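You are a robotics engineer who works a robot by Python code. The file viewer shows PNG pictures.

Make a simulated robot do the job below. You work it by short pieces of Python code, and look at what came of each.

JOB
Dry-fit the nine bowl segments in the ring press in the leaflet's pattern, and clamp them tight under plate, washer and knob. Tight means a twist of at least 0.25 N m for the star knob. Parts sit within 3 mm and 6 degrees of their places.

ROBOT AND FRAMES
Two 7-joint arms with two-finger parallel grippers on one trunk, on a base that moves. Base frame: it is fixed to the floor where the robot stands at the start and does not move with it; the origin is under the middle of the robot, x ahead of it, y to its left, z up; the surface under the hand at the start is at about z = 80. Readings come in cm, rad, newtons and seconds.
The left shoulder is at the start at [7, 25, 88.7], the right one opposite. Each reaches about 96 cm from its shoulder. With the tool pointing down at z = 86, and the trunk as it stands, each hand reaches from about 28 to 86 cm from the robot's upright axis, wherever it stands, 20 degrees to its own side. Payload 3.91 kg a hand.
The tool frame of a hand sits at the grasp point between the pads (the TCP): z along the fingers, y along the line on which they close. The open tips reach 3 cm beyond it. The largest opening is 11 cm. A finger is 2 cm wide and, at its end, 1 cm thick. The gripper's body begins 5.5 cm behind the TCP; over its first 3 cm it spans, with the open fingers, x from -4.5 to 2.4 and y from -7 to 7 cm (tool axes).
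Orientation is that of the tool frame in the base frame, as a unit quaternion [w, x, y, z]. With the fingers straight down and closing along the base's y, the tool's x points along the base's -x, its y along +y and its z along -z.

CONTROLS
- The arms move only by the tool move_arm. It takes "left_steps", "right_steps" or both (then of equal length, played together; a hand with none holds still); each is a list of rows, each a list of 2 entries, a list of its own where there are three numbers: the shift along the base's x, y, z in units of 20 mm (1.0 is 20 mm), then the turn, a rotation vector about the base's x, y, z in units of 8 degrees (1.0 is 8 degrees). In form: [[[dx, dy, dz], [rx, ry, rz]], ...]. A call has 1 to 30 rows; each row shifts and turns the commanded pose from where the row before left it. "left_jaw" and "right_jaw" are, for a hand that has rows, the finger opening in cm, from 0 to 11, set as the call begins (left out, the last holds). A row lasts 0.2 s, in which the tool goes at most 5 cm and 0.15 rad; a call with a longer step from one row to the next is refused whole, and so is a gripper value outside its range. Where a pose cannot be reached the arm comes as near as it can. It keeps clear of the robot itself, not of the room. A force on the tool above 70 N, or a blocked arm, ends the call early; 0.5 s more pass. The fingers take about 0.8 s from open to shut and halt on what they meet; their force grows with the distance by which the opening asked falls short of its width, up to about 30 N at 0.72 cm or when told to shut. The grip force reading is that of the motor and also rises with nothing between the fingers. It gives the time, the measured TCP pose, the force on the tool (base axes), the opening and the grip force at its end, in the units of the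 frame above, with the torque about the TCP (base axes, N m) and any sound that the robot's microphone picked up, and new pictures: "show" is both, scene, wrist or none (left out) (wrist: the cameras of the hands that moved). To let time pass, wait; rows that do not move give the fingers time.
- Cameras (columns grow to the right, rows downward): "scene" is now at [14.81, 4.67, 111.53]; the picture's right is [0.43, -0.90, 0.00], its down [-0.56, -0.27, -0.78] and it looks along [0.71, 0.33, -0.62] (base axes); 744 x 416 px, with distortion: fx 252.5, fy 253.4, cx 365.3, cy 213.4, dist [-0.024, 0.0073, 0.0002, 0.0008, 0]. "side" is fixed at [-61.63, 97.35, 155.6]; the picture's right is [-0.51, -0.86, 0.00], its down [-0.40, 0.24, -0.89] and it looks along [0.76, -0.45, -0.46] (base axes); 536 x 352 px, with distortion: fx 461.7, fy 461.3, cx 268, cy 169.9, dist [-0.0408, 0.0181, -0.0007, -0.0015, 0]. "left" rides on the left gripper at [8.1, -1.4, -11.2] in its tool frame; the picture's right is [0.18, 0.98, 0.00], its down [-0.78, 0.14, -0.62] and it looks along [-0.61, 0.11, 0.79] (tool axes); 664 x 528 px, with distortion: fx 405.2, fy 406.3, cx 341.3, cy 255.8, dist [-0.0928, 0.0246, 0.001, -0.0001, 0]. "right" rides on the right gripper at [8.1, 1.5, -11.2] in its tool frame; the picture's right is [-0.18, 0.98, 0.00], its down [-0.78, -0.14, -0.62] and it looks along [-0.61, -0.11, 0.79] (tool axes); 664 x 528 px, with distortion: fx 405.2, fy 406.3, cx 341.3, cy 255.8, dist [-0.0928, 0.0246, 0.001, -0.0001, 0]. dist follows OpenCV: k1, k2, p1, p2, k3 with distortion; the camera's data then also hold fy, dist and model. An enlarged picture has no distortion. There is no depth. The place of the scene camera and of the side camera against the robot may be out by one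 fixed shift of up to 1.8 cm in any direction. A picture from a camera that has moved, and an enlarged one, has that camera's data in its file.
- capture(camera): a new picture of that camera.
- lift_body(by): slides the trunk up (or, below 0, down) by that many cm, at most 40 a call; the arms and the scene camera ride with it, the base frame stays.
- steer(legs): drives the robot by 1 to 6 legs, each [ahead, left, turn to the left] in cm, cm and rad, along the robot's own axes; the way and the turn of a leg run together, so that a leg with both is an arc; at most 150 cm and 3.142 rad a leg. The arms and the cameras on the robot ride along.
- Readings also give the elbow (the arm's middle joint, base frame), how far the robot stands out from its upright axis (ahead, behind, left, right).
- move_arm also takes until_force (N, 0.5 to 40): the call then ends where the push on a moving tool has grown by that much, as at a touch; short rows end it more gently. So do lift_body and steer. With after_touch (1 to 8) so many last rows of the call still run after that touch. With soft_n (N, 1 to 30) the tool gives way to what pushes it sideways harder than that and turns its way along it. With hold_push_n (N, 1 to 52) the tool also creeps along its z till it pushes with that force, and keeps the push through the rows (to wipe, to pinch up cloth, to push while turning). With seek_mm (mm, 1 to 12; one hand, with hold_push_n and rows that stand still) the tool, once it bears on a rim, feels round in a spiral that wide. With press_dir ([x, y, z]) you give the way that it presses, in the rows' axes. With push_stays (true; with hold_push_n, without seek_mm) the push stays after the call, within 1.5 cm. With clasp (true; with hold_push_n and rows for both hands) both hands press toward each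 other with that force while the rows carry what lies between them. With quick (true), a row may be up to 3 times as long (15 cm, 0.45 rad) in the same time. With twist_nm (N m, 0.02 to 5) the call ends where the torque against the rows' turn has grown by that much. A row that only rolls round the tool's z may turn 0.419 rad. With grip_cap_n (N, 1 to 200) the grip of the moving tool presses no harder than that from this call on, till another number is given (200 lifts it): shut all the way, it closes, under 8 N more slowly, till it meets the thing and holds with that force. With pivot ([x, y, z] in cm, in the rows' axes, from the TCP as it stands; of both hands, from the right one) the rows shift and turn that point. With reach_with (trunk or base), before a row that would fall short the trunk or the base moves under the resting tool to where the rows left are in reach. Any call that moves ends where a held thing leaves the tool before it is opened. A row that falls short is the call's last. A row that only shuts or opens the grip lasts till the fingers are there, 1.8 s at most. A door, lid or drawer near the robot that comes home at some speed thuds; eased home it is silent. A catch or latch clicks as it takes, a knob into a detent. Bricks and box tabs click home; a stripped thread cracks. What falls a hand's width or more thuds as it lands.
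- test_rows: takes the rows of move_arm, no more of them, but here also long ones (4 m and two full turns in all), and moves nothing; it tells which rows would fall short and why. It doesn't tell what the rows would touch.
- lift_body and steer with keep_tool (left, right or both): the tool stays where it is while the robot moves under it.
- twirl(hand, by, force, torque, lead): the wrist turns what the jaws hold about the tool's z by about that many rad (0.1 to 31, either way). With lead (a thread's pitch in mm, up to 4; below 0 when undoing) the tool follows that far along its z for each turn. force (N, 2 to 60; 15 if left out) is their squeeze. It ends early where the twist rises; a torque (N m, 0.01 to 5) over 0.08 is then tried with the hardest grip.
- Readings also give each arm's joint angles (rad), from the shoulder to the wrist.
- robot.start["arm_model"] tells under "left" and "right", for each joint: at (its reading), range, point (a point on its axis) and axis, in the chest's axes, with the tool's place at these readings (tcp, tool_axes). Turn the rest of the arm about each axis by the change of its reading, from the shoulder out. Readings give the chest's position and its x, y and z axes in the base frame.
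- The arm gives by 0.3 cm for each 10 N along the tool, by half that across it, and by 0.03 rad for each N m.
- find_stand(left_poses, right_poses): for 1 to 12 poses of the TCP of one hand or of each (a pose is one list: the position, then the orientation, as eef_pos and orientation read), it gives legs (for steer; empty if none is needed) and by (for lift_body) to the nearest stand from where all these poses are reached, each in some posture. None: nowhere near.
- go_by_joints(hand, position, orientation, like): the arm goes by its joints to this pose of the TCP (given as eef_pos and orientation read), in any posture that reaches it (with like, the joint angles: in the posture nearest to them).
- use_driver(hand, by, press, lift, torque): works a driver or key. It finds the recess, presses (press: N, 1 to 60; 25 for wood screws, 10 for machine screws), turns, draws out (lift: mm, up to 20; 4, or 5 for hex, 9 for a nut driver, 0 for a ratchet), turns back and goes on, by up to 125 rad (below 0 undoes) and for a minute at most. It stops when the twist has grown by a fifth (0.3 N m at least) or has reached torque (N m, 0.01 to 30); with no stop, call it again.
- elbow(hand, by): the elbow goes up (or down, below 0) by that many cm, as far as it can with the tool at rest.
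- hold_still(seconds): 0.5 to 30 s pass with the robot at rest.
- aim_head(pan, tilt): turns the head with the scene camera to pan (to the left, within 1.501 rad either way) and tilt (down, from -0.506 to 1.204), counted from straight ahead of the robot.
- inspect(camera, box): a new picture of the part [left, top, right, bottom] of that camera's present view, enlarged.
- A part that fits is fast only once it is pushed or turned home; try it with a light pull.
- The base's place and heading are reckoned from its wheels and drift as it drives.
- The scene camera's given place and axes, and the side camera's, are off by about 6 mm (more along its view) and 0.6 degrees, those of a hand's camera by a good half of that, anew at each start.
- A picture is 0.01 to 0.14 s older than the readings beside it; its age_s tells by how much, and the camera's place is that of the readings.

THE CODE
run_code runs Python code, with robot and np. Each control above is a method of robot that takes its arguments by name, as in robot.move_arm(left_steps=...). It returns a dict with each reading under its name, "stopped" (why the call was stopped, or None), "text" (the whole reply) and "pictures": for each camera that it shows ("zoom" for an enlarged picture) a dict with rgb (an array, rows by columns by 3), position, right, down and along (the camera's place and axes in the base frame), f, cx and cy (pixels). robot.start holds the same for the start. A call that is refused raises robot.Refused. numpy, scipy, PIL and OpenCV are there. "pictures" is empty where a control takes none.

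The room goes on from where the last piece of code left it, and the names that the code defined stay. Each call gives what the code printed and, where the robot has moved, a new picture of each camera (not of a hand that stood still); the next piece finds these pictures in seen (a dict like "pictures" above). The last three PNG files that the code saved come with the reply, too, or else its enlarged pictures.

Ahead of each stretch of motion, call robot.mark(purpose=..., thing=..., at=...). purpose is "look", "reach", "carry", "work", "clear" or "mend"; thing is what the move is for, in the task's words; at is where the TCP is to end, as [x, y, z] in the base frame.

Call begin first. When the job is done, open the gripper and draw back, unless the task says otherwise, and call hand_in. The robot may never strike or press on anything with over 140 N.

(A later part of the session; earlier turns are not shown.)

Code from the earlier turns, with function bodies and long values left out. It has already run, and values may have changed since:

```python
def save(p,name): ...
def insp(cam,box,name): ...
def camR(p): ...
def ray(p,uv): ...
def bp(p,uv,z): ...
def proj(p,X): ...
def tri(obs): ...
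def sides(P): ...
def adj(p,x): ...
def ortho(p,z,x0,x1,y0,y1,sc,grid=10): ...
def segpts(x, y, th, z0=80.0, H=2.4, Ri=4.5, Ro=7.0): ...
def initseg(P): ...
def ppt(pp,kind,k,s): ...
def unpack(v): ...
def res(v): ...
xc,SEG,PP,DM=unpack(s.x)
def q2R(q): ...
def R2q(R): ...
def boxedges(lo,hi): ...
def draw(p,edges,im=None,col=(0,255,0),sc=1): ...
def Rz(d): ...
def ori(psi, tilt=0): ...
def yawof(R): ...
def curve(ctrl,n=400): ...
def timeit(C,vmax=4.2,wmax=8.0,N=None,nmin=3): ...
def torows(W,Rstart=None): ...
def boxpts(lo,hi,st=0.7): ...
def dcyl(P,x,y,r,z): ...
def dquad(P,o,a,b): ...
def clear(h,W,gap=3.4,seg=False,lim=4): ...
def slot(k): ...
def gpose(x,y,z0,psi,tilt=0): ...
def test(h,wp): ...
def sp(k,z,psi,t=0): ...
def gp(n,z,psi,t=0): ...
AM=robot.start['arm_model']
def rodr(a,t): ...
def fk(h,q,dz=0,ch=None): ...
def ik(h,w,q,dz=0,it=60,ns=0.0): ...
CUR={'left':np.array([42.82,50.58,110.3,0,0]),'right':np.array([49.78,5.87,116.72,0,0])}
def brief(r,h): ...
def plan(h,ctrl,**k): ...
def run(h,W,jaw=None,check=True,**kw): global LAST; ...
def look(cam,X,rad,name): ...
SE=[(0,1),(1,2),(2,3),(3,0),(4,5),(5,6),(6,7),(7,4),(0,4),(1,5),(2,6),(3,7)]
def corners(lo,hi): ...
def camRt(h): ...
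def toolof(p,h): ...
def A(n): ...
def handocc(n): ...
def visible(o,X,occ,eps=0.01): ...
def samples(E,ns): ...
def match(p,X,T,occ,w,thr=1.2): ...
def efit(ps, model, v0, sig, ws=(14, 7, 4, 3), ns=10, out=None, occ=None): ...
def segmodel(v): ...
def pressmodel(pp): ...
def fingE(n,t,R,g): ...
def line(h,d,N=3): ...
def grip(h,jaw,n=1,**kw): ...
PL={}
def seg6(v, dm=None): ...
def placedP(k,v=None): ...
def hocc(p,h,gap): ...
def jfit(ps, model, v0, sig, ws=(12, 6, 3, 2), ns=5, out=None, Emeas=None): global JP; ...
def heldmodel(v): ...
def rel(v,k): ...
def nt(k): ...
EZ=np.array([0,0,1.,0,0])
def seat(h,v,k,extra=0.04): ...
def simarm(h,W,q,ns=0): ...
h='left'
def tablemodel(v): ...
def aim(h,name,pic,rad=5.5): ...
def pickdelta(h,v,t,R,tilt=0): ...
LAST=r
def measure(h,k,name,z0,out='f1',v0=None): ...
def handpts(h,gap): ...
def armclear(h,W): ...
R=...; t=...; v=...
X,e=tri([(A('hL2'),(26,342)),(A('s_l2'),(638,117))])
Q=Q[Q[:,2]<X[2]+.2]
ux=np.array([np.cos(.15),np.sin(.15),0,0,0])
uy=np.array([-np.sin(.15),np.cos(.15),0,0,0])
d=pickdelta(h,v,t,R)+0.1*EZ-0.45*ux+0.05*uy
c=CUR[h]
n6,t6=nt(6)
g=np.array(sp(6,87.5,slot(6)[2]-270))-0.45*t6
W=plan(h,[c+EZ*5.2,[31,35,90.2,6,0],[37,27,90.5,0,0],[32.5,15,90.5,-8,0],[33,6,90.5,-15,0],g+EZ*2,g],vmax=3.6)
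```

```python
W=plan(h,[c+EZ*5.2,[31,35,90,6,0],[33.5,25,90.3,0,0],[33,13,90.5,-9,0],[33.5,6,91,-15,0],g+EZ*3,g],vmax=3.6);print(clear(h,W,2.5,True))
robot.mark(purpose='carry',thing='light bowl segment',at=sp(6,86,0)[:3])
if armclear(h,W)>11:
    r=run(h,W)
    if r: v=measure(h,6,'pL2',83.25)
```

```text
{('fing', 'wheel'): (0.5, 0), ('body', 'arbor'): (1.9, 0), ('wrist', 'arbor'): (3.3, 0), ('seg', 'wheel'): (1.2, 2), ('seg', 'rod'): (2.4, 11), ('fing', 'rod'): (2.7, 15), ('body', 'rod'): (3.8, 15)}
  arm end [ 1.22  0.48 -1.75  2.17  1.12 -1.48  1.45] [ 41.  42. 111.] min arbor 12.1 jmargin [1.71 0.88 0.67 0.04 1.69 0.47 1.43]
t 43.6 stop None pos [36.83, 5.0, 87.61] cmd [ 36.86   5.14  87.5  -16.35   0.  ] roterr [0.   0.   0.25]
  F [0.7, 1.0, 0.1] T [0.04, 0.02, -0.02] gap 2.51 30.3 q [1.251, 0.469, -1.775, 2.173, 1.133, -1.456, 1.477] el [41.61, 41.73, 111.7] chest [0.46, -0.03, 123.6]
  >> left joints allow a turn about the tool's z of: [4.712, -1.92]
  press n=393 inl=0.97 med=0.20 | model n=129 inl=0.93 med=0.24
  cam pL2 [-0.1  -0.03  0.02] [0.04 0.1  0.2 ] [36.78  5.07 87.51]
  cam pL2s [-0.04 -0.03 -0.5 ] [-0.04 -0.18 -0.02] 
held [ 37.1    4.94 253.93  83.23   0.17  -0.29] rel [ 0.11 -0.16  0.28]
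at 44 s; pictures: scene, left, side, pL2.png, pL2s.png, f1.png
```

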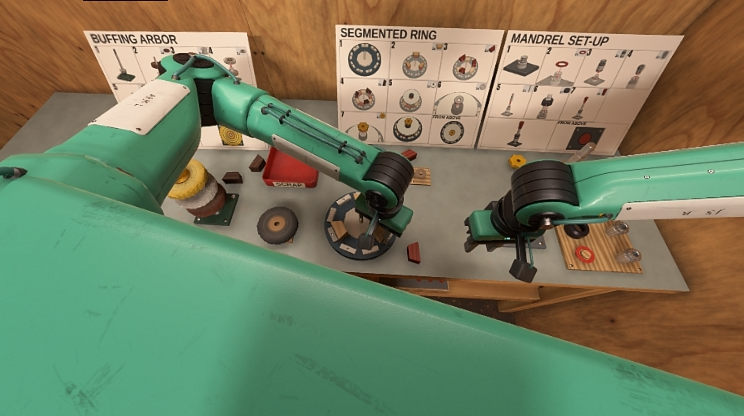

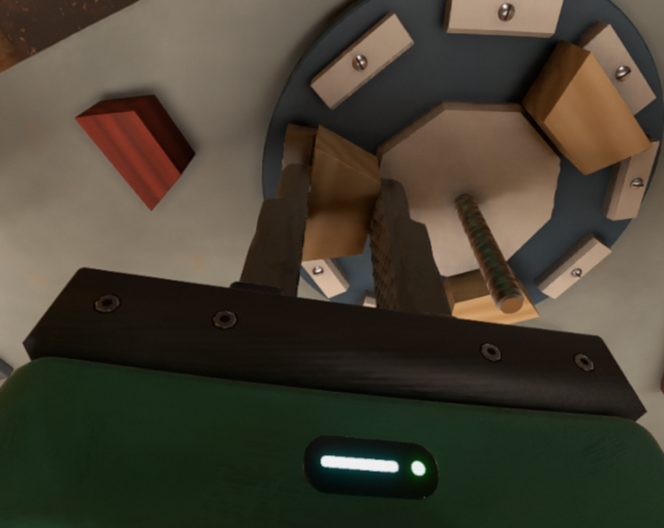

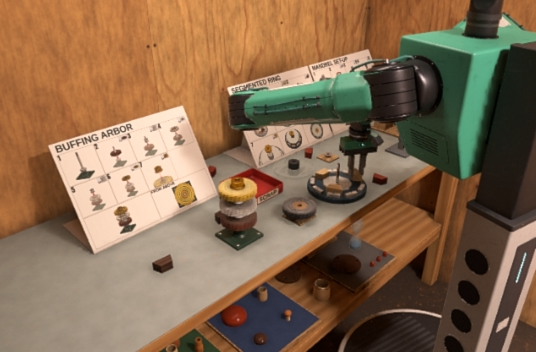

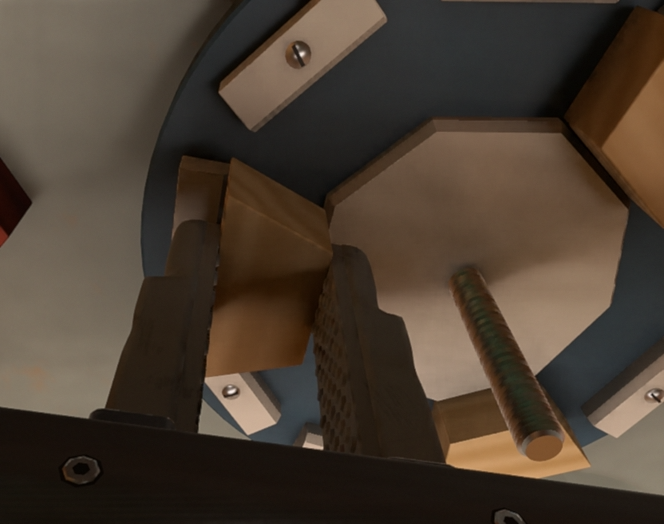

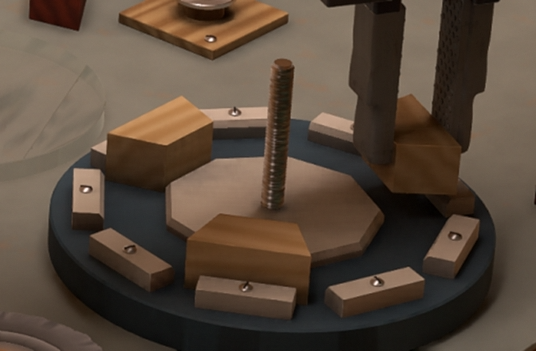

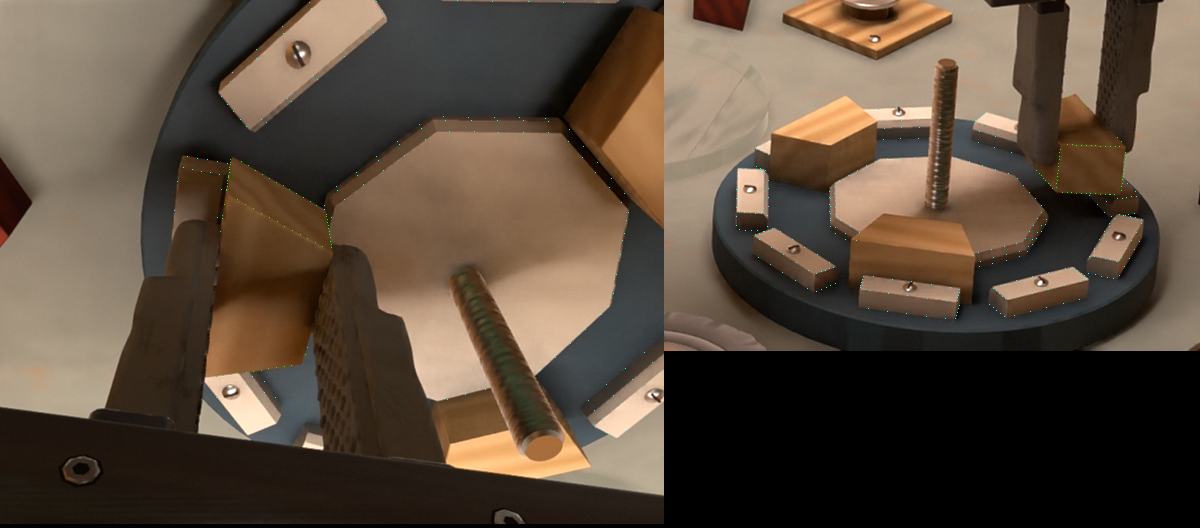

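```python
r=seat(h,v,6,extra=0.0)
def ringmodel_f(ks,held):
    def m(v):
        E=[];O=[]
        for i,k in enumerate(ks):
            P=placedP(k,v[3*i:3*i+3]);E+=[(P[a],P[b]) for a,b in SE];O.append(P)
        if held:
            P=seg6(v[-6:]);E+=[(P[a],P[b]) for a,b in SE];O.append(P)
        return E,O
    return m
def ring(ps,vh=None,out='f1',ws=(14,8,5,3,2)):
    ks=sorted(PL);v0=np.concatenate([PL[k] for k in ks]);sg=[.2,.2,2]*len(ks)
    if vh is not None: v0=np.r_[v0,vh];sg+=[.5,.5,3,.5,2,2]
    v=jfit(ps,ringmodel_f(ks,vh is not None),v0,sg,ws=ws,out=out)
    for i,k in enumerate(ks): PL[k]=v[3*i:3*i+3].copy();print('  k',k,rel(PL[k],k))
    return v[-6:]
v=measure(h,6,'qL2',81.78,out=None)
v=ring(['qL2','qL2s'],v);print(v,rel(v,6))
```

```text
t 45.2 stop None pos [37.09, 5.14, 86.13] cmd [ 37.04   5.2   86.01 -16.63   0.  ] roterr [-0.1   0.13 -0.05]
  F [0.6, -3.2, 0.9] T [-0.07, 0.0, -0.01] gap 2.51 29.5 q [1.23, 0.475, -1.791, 2.15, 1.105, -1.435, 1.452] el [40.96, 41.76, 111.42] chest [0.46, -0.07, 123.6]
  >> left joints allow a turn about the tool's z of: [4.712, -1.92]
  press n=385 inl=0.96 med=0.21 | model n=121 inl=0.99 med=0.28
  cam qL2 [-0.19  0.17 -0.  ] [-0.05  0.03  0.2 ] [37.03  5.19 86.03]
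  cam qL2s [-0.05  0.02 -0.44] [-0.04 -0.17 -0.03] 
held [ 37.36   5.04 253.38  81.76  -0.16  -0.49] rel [-0.05  0.06 -0.27]
  press n=384 inl=0.96 med=0.22 | model n=368 inl=0.95 med=0.26
  cam qL2 [-0.17  0.12 -0.01] [0.1  0.09 0.23] [37.04  5.18 86.02]
  cam qL2s [-0.01  0.09 -0.42] [-0.05 -0.15 -0.05] 
  k 0 [0.04 0.02 0.69]
  k 3 [ 0.01 -0.09 -0.64]
[ 37.36   5.04 253.34  81.75  -0.05  -0.4 ] [-0.05  0.06 -0.31]
at 45 s; pictures: scene, left, side, qL2.png, qL2s.png, f1.png
```

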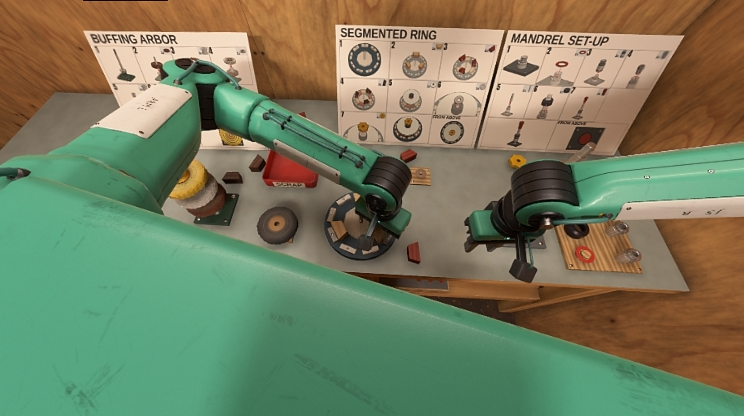

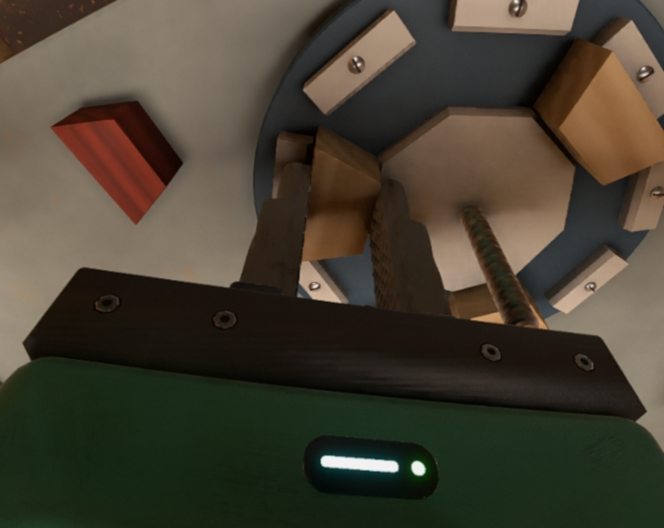

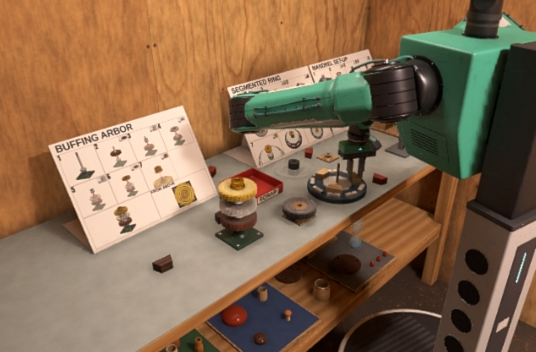

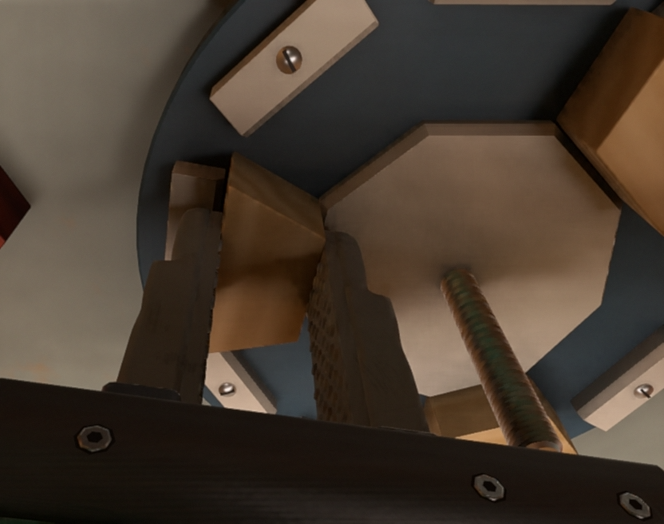

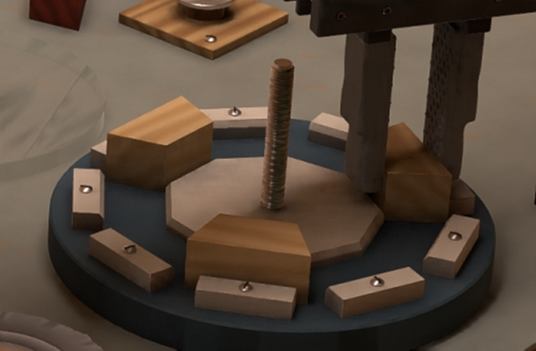

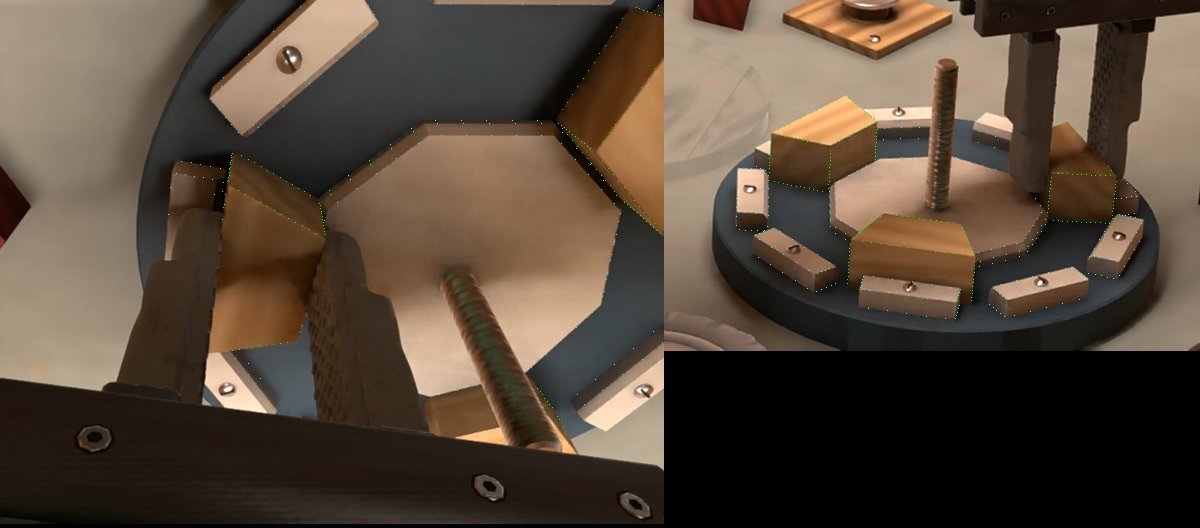

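```python
PL[6]=v[:3].copy()
def up(h,ctrl,dz=1.9,**k):
    # straight up out of the work first, then a flowing curve
    c=CUR[h];C=curve([c+EZ*dz]+[np.array(x,float) for x in ctrl])
    return timeit(np.vstack([np.linspace(c,c+EZ*dz,20)[:-1],C]),**k)
c=CUR[h]
for tl in (15,17,19):
    g=gpose(*SEG['R3'][:2],79.95,-43.6,tl);ax=np.r_[-ori(-43.6,tl)[:,2],0,0]
    W=up(h,[c+EZ*7,[47,8,94,-22,3],[58,30,94,-38,tl-2],g+EZ*7+[-2,-1,0,0,0],g+EZ*3.3],dz=2.6)
    print(tl,clear(h,W,3.8),clear(h,g,3.8));armclear(h,W)
print(W)
```

```text
15 {('fing', 'rod'): (1.6, 3), ('body', 'rod'): (2.3, 0), ('body', 'wall'): (2.7, 16), ('cam', 'leafB'): (1.9, 16), ('wrist', 'wall'): (2.1, 16)} {('body', 'wall'): (2.7, 0), ('cam', 'leafB'): (0.8, 0), ('wrist', 'wall'): (2.1, 0)}
  arm end [ 1.38  0.66 -1.73  1.01  1.49 -1.5  -0.38] [ 39.  48. 117.] min wall 7.8 jmargin [1.52 0.88 0.79 0.32 1.35 0.43 1.55]
17 {('fing', 'rod'): (1.6, 3), ('body', 'rod'): (2.3, 0), ('wrist', 'wall'): (1.7, 16), ('body', 'wall'): (2.5, 16), ('cam', 'leafB'): (2.1, 16), ('wrist', 'leafR'): (3.9, 16)} {('body', 'wall'): (2.5, 0), ('cam', 'leafB'): (1.2, 0), ('wrist', 'leafR'): (3.3, 0), ('wrist', 'wall'): (1.7, 0)}
  arm end [ 1.38  0.64 -1.74  0.98  1.48 -1.53 -0.39] [ 40.  47. 117.] min wall 7.4 jmargin [1.51 0.88 0.79 0.32 1.34 0.4  1.55]
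19 {('fing', 'rod'): (1.6, 3), ('body', 'rod'): (2.3, 0), ('wrist', 'leafR'): (3.2, 16), ('wrist', 'wall'): (1.2, 16), ('body', 'wall'): (2.3, 16), ('cam', 'leafB'): (2.3, 16)} {('body', 'wall'): (2.3, 0), ('cam', 'leafB'): (1.7, 0), ('wrist', 'leafR'): (2.7, 0), ('wrist', 'wall'): (1.2, 0)}
  arm end [ 1.39  0.62 -1.75  0.96  1.48 -1.56 -0.39] [ 40.  47. 117.] min wall 7.0 jmargin [1.51 0.88 0.79 0.32 1.33 0.37 1.55]
[[ 37.04   5.2   86.01 -16.63   0.  ]
 [ 37.04   5.2   87.34 -16.63   0.  ]
 [ 37.27   5.26  90.31 -16.75   0.07]
 [ 40.03   6.04  93.08 -18.24   0.9 ]
 [ 43.87   7.44  93.67 -20.48   2.24]
 [ 46.95  10.19  93.87 -23.15   4.23]
 [ 49.42  13.53  93.96 -25.89   6.47]
 [ 51.52  17.12  94.   -28.62   8.8 ]
 [ 53.42  20.81  93.99 -31.31  11.14]
 [ 55.4   24.47  93.9  -33.92  13.33]
 [ 57.53  28.03  93.69 -36.4   15.27]
 [ 59.86  31.45  93.32 -38.68  16.88]
 [ 62.47  34.62  92.71 -40.64  17.94]
 [ 65.3   37.45  91.62 -42.21  18.5 ]
 [ 67.72  39.6   89.9  -43.25  18.87]
 [ 69.04  40.55  88.31 -43.57  18.99]
 [ 69.48  40.8   87.56 -43.6   19.  ]]
at 45 s; pictures: none, as the robot has not moved
```

```python
robot.mark(purpose='clear',thing='light bowl segment',at=(CUR[h]+EZ*4)[:3].tolist())
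r=grip(h,3.8)
tl=16;g=gpose(*SEG['R3'][:2],79.95,-43.6,tl)
W=up(h,[c+EZ*7,[47,7,94,-22,3],[58,30,94,-38,tl-2],g+EZ*7.5+[-1.2,-1,0,0,0],g+EZ*3.3],dz=2.6,vmax=4)
robot.mark(purpose='reach',thing='red bowl segment',at=g[:3].tolist())
r=run(h,W)
if r:
    v,t,R=aim(h,'R3','hR3');look('scene',[69,40,97],12,'s_R3b');look('side',[69,40,97],14,'sd_R3b')
```

```text
t 45.7 stop None pos [36.97, 5.31, 85.99] cmd [ 37.04   5.2   86.01 -16.63   0.  ] roterr [-0.19  0.26 -0.05]
  F [0.5, 0.2, -0.4] T [0.02, -0.01, -0.01] gap 3.8 0.1 q [1.229, 0.476, -1.792, 2.152, 1.103, -1.433, 1.452] el [41.29, 41.36, 111.05] chest [0.46, -0.02, 123.59]
  >> left joints allow a turn about the tool's z of: [4.712, -1.92]
t 50.1 stop None pos [69.42, 41.02, 87.51] cmd [ 69.37  40.9   87.57 -43.6   16.  ] roterr [ 0.11 -0.06 -0.17]
  F [0.1, -0.3, 1.3] T [-0.02, 0.0, -0.03] gap 3.8 0.1 q [1.389, 0.665, -1.731, 1.023, 1.48, -1.518, -0.375] el [38.82, 47.82, 117.2] chest [0.56, -0.09, 123.55]
  >> left joints allow a turn about the tool's z of: [2.618, -3.316]
  fit n=90 inl=1.00 med=0.28 [68.89 41.42 46.3  79.84]
tool [69.47 40.91 87.47] yaw -43.59285049191014 seg-tool [-0.58  0.51 -7.62]
at 50 s; pictures: scene, left, side, f1.png, s_R3b.png, sd_R3b.png
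```

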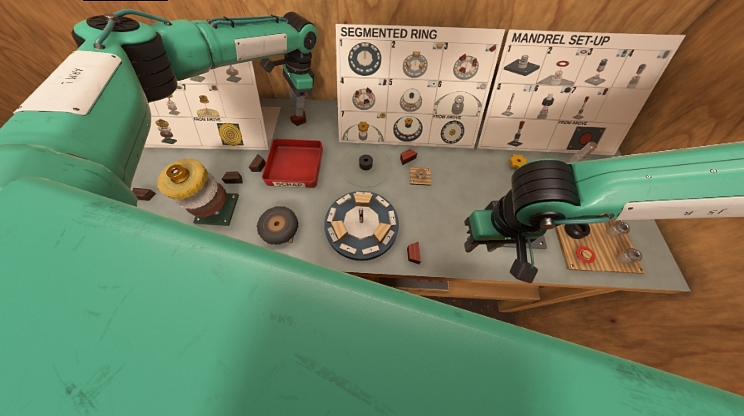

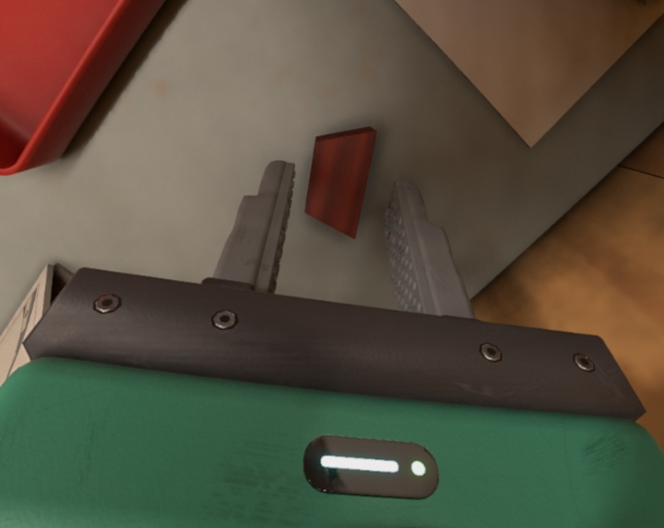

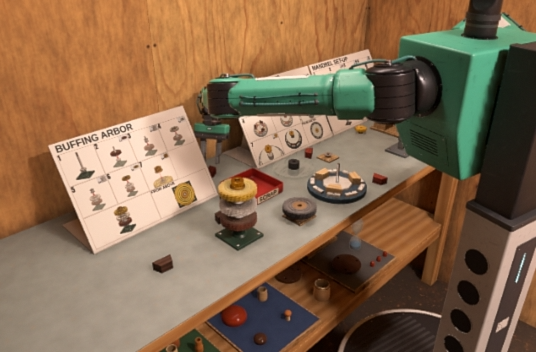

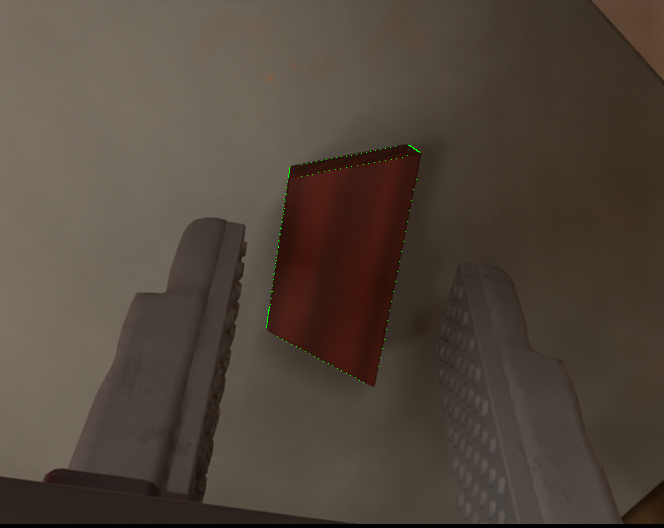

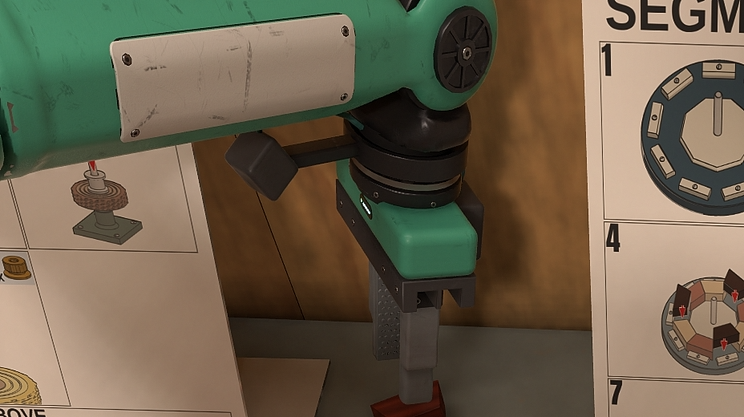

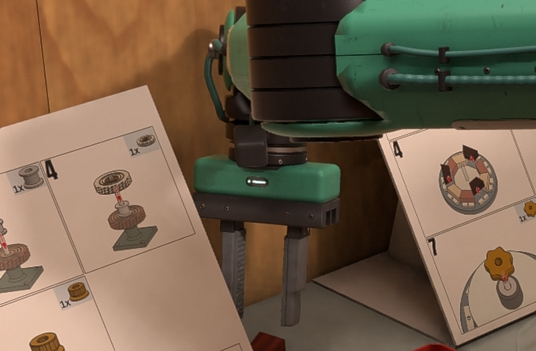

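```python
d=pickdelta(h,v,t,R,tl)+0.07*EZ;print(d)
r=run(h,line(h,d,4));r=grip(h,0)
c=CUR[h];n1,t1=nt(1);s1=slot(1);g=gpose(*s1[:2],83.3,s1[2]-90,tl)+0.1*n1+0.4*t1
W=up(h,[c+EZ*6,[60,32,92,-41,tl],[46,19,92,-37,tl],g+EZ*3,g],dz=1.5,vmax=4);print(W,clear(h,W,2.5,True))
robot.mark(purpose='carry',thing='red bowl segment',at=(g-1.5*EZ)[:3].tolist())
if armclear(h,W)>7 and r['left_finger_gap']>2.3:
    r=run(h,W)
    if r: v=measure(h,1,'pR3',83.25,v0=[*(s1[:2]+(0.1*n1+0.4*t1)[:2]),s1[2],83.25,0,0])
```

```text
[ 0.02 -0.06 -3.24 -0.11  0.  ]
t 51.3 stop None pos [69.36, 40.72, 84.4] cmd [ 69.39  40.84  84.33 -43.71  16.  ] roterr [ 0.01 -0.02 -0.05]
  F [-0.7, 1.0, 0.1] T [-0.01, 0.0, -0.04] gap 3.8 0.0 q [1.337, 0.637, -1.726, 0.974, 1.464, -1.475, -0.386] el [39.44, 47.07, 115.68] chest [0.57, -0.08, 123.55]
  >> left joints allow a turn about the tool's z of: [2.443, -3.316]
t 51.9 stop None pos [69.37, 40.74, 84.4] cmd [ 69.39  40.84  84.33 -43.71  16.  ] roterr [ 0.01 -0.02 -0.05]
  F [-0.5, 0.6, 0.9] T [-0.02, -0.01, 0.0] gap 2.49 30.9 q [1.337, 0.635, -1.726, 0.97, 1.466, -1.477, -0.387] el [39.45, 47.22, 115.6] chest [0.54, -0.09, 123.55]
  >> left joints allow a turn about the tool's z of: [2.443, -3.316]
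[[ 69.39  40.84  84.33 -43.71  16.  ]
 [ 69.39  40.84  85.53 -43.71  16.  ]
 [ 69.    40.47  88.13 -43.6   16.  ]
 [ 66.93  38.52  90.43 -43.    16.  ]
 [ 64.28  36.03  91.24 -42.24  16.  ]
 [ 61.57  33.49  91.6  -41.45  16.  ]
 [ 58.85  30.94  91.83 -40.67  16.  ]
 [ 56.12  28.4   91.96 -39.89  16.  ]
 [ 53.38  25.85  92.   -39.11  16.  ]
 [ 50.65  23.3   91.98 -38.33  16.  ]
 [ 47.95  20.73  91.87 -37.58  16.  ]
 [ 45.31  18.1   91.57 -36.88  16.  ]
 [ 43.37  15.87  90.3  -36.46  16.  ]
 [ 42.88  15.29  88.43 -36.36  16.  ]
 [ 42.85  15.25  87.62 -36.35  16.  ]] {('body', 'wall'): (2.6, 0), ('cam', 'leafB'): (1.0, 0), ('wrist', 'leafR'): (3.6, 0), ('wrist', 'wall'): (1.9, 1), ('seg', 'tray'): (3.7, 6), ('fing', 'rod'): (2.8, 14), ('body', 'rod'): (4.0, 14)}
  arm end [ 1.31  0.64 -1.76  1.98  1.42 -1.55  0.74] [ 39.  47. 115.] min wall 7.6 jmargin [1.54 1.04 0.81 0.51 1.36 0.39 2.26]
t 55.0 stop None pos [42.91, 15.31, 87.58] cmd [ 42.85  15.25  87.62 -36.35  16.  ] roterr [-0.11  0.13  0.13]
  F [-0.3, -0.4, -0.1] T [-0.01, 0.02, 0.01] gap 2.49 30.2 q [1.309, 0.642, -1.754, 1.993, 1.422, -1.555, 0.752] el [39.16, 47.37, 114.98] chest [0.52, 0.06, 123.81]
  >> left joints allow a turn about the tool's z of: [3.665, -2.269]
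  press n=382 inl=0.96 med=0.24 | model n=147 inl=0.86 med=0.26
  cam pR3 [-0.1   0.11  0.04] [-0.09  0.08  0.14] [42.83 15.28 87.64]
  cam pR3s [ 0.09 -0.12 -0.67] [-0.07 -0.19 -0.02] 
held [42.13 15.71 53.88 83.33 -0.52  0.51] rel [0.04 0.42 0.23]
at 55 s; pictures: scene, left, side, pR3.png, pR3s.png, f1.png
```

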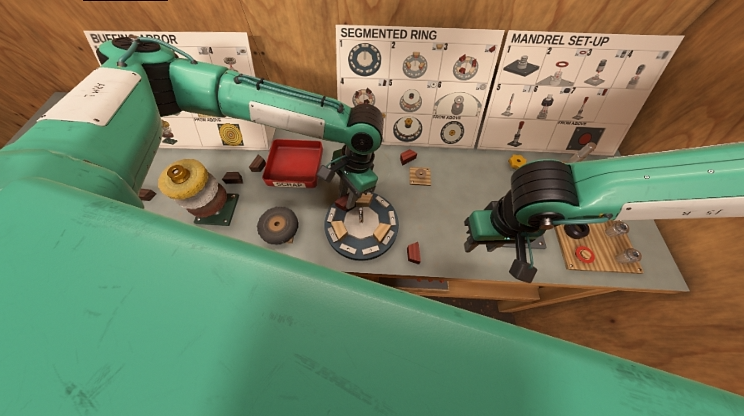

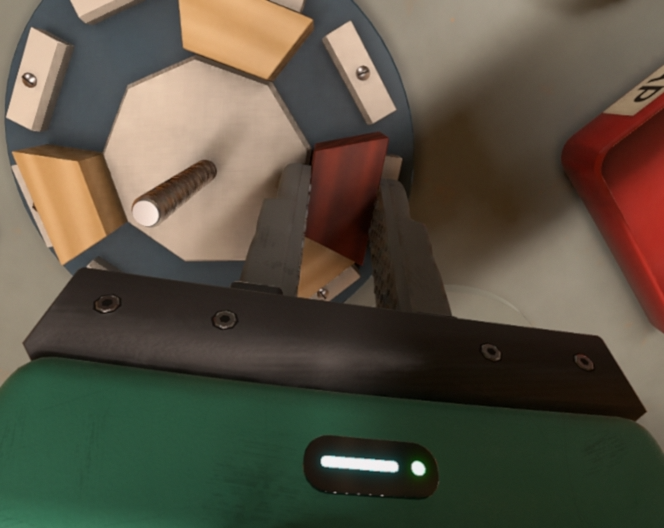

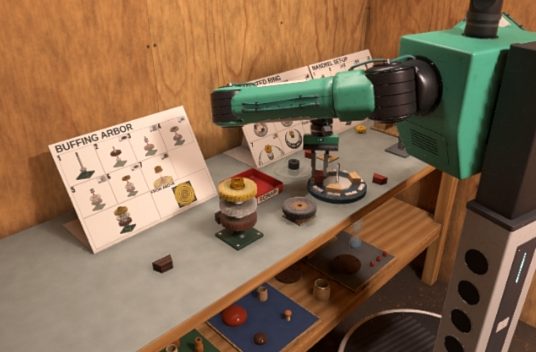

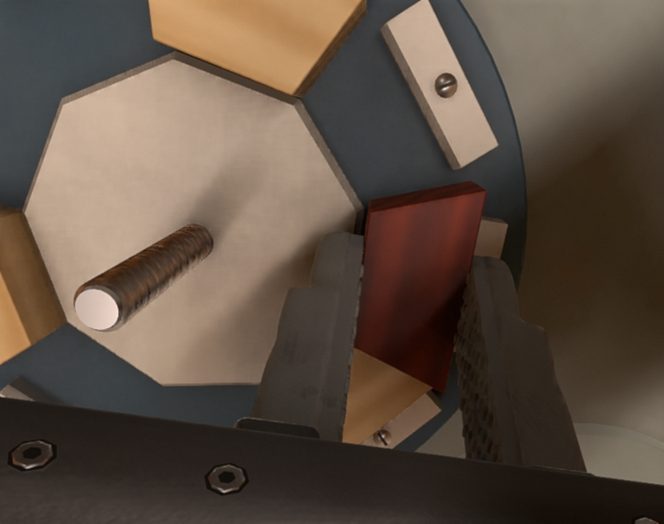

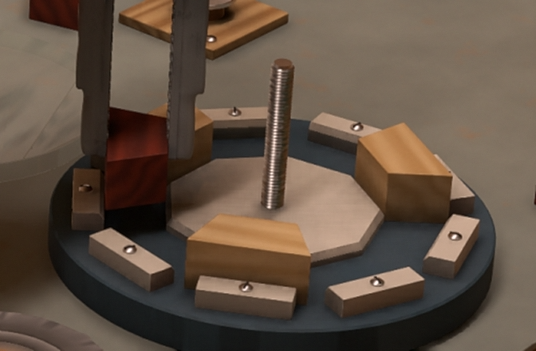

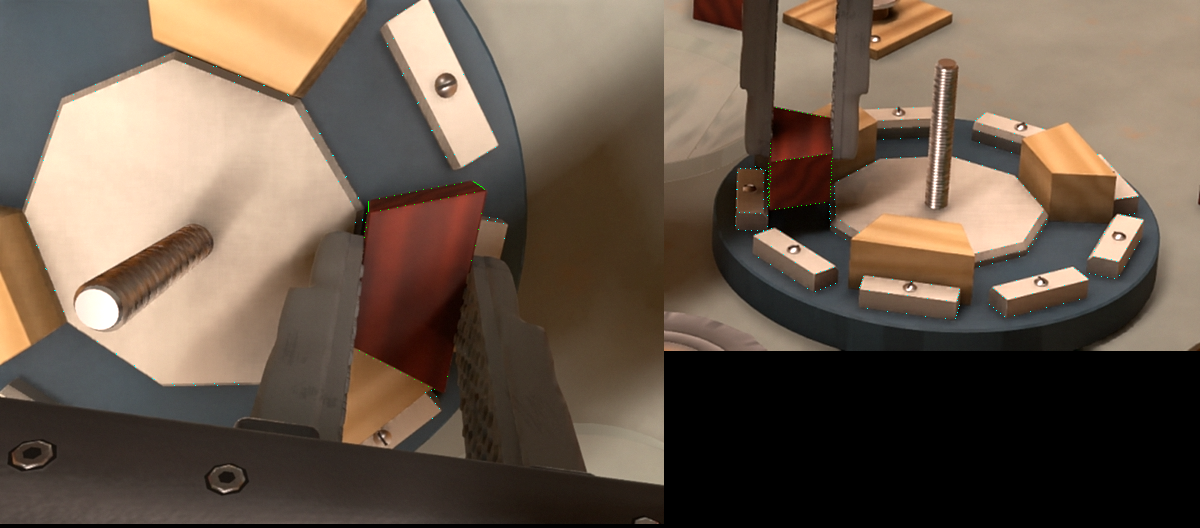

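```python
r=seat(h,v,1,extra=0.0)
v=measure(h,1,'qR3',81.78,out=None)
v=ring(['qR3','qR3s'],v);print(v,rel(v,1))
```

```text
t 56.9 stop None pos [43.29, 15.03, 86.16] cmd [ 43.17  14.97  86.03 -36.58  16.  ] roterr [-0.   -0.01 -0.25]
  F [1.3, 0.4, 1.7] T [0.0, 0.0, -0.03] gap 2.49 29.8 q [1.286, 0.627, -1.765, 1.962, 1.398, -1.538, 0.733] el [39.01, 46.8, 113.95] chest [0.5, 0.02, 123.81]
  >> left joints allow a turn about the tool's z of: [3.665, -2.269]
  press n=347 inl=0.97 med=0.26 | model n=127 inl=0.89 med=0.33
  cam qR3 [ 0.06  0.53 -0.16] [-1.09  0.22 -0.  ] [43.12 15.08 85.89]
  cam qR3s [ 0.08 -0.1  -0.63] [-0.06 -0.19 -0.03] 
held [42.35 15.38 52.2  81.79 -2.14  0.75] rel [-0.09  0.05 -1.45]
  press n=354 inl=0.96 med=0.22 | model n=436 inl=0.94 med=0.24
  cam qR3 [-0.03  0.22  0.03] [-0.04 -0.    0.23] [43.09 15.02 86.07]
  cam qR3s [ 0.09  0.01 -0.56] [-0.09 -0.14 -0.04] 
  k 0 [ 0.04  0.03 -0.03]
  k 3 [ 0.01 -0.08 -0.92]
  k 6 [-0.04  0.02 -0.46]
[42.36 15.4  52.88 81.77 -2.14  1.03] [-0.07  0.05 -0.77]
at 57 s; pictures: scene, left, side, qR3.png, qR3s.png, f1.png
```

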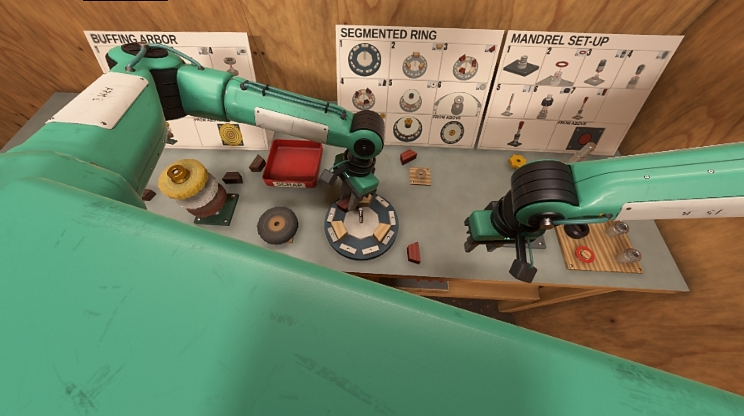

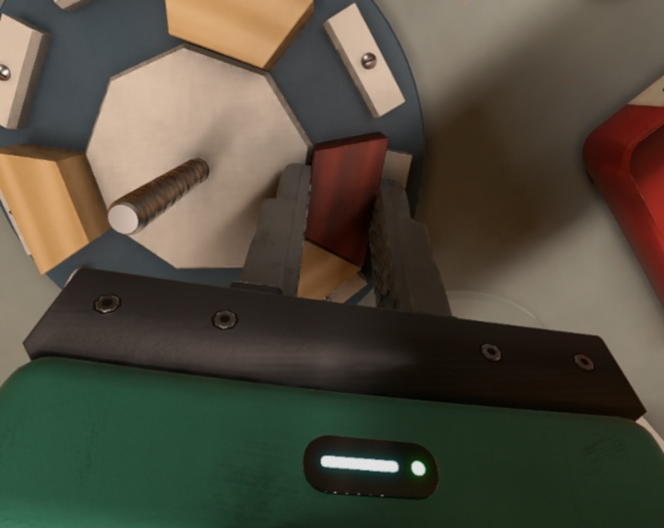

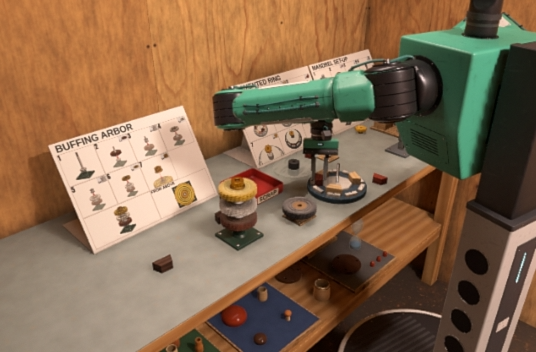

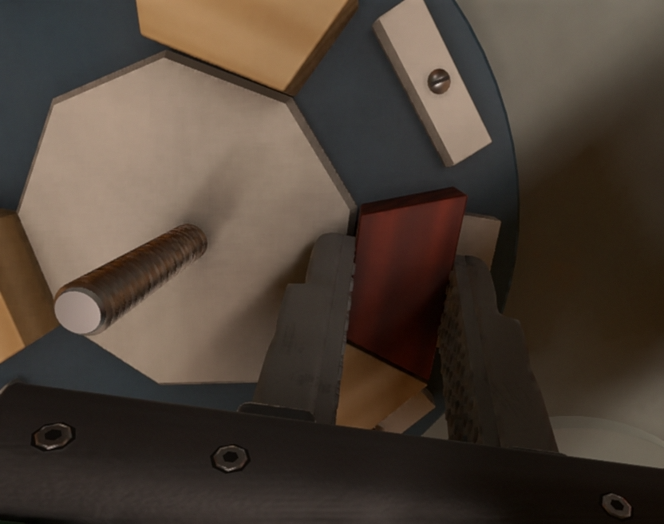

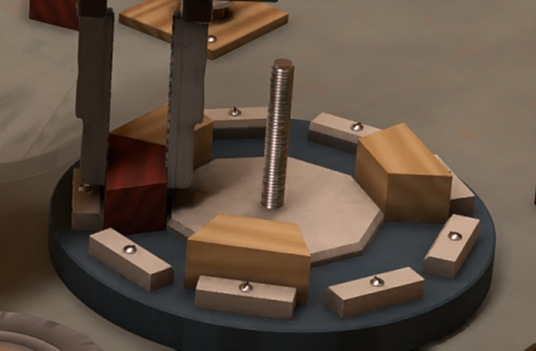

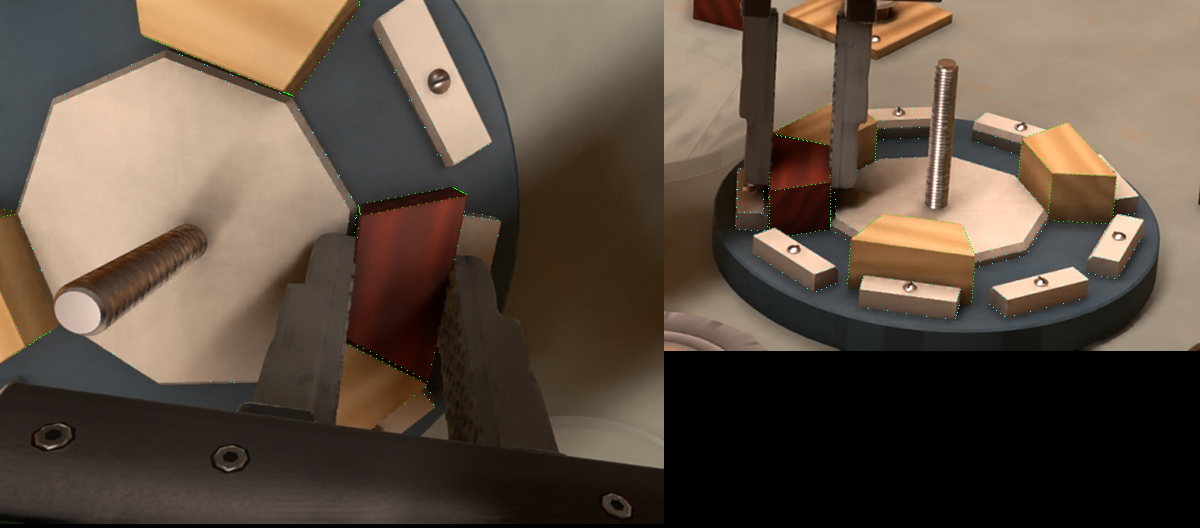

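```python
PL[1]=v[:3].copy()
robot.mark(purpose='clear',thing='red bowl segment',at=(CUR[h]+EZ*4)[:3].tolist())
r=grip(h,3.3);c=CUR[h]
g=np.array(gp('D2',87.8,-4))
W=up(h,[c+EZ*5.5,[48,38,92,-12,3],g+EZ*3.5,g],dz=2.6,vmax=4);print(clear(h,W,3.3))
if armclear(h,W)>8:
    robot.mark(purpose='reach',thing='dark bowl segment',at=gp('D2',84.2,0)[:3])
    r=run(h,W)
if r:
    h='right';g=np.array(gp('R1',87.5,18.5))
    W=plan(h,[g+EZ*3.5+[0.2,-1.5,0,0,0],g],vmax=3.6)
    robot.mark(purpose='reach',thing='red bowl segment',at=gp('R1',84.2,0)[:3])
    r=run(h,W)
    v,t,R=aim(h,'R1','hR1')
```

```text
t 57.4 stop None pos [43.22, 15.16, 86.13] cmd [ 43.17  14.97  86.03 -36.58  16.  ] roterr [-0.   -0.01 -0.25]
  F [0.1, -0.8, 0.4] T [0.01, 0.0, 0.0] gap 3.32 0.1 q [1.285, 0.627, -1.765, 1.96, 1.398, -1.538, 0.731] el [39.01, 46.8, 113.95] chest [0.52, 0.04, 123.8]
  >> left joints allow a turn about the tool's z of: [3.665, -2.269]
{('fing', 'rod'): (2.3, 0), ('body', 'rod'): (2.5, 0), ('fing', 'tray'): (1.6, 12), ('cam', 'arbor'): (2.4, 12)}
  arm end [ 1.29  1.31 -1.7   1.86  1.38 -1.21  0.52] [ 19.  63. 120.] min arbor 14.0 jmargin [1.6  1.03 0.81 0.46 1.4  0.43 2.26]
t 61.0 stop None pos [48.41, 45.6, 87.75] cmd [48.45 45.71 87.8  -4.    0.  ] roterr [ 0.01  0.23 -0.24]
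  F [-0.2, -0.1, -0.3] T [0.01, 0.0, 0.0] gap 3.32 0.0 q [1.295, 1.318, -1.7, 1.871, 1.377, -1.216, 0.52] el [18.35, 63.01, 120.22] chest [0.57, 0.1, 123.74]
  >> left joints allow a turn about the tool's z of: [3.491, -2.443]
t 62.8 stop None pos [35.51, -4.01, 87.38] cmd [35.1  -3.99 87.5  18.5   0.  ] roterr [0.11 0.02 0.03]
  F [0.5, -0.1, -0.2] T [-0.04, -0.01, -0.05] gap 3.64 0.1 q [1.58, 0.309, -2.131, 2.187, -1.915, 1.117, -1.506] el [45.43, -35.82, 123.25] chest [0.36, 0.14, 123.85]
  >> right joints allow a turn about the tool's z of: [5.061, -1.571]
  fit n=90 inl=1.00 med=0.21 [ 35.11  -4.08 -71.74  79.85]
tool [35.28 -4.05 87.33] yaw 18.30007474843812 seg-tool [-0.17 -0.02 -7.48]
at 63 s; pictures: scene, right, left, side, hR1.png, f1.png
```

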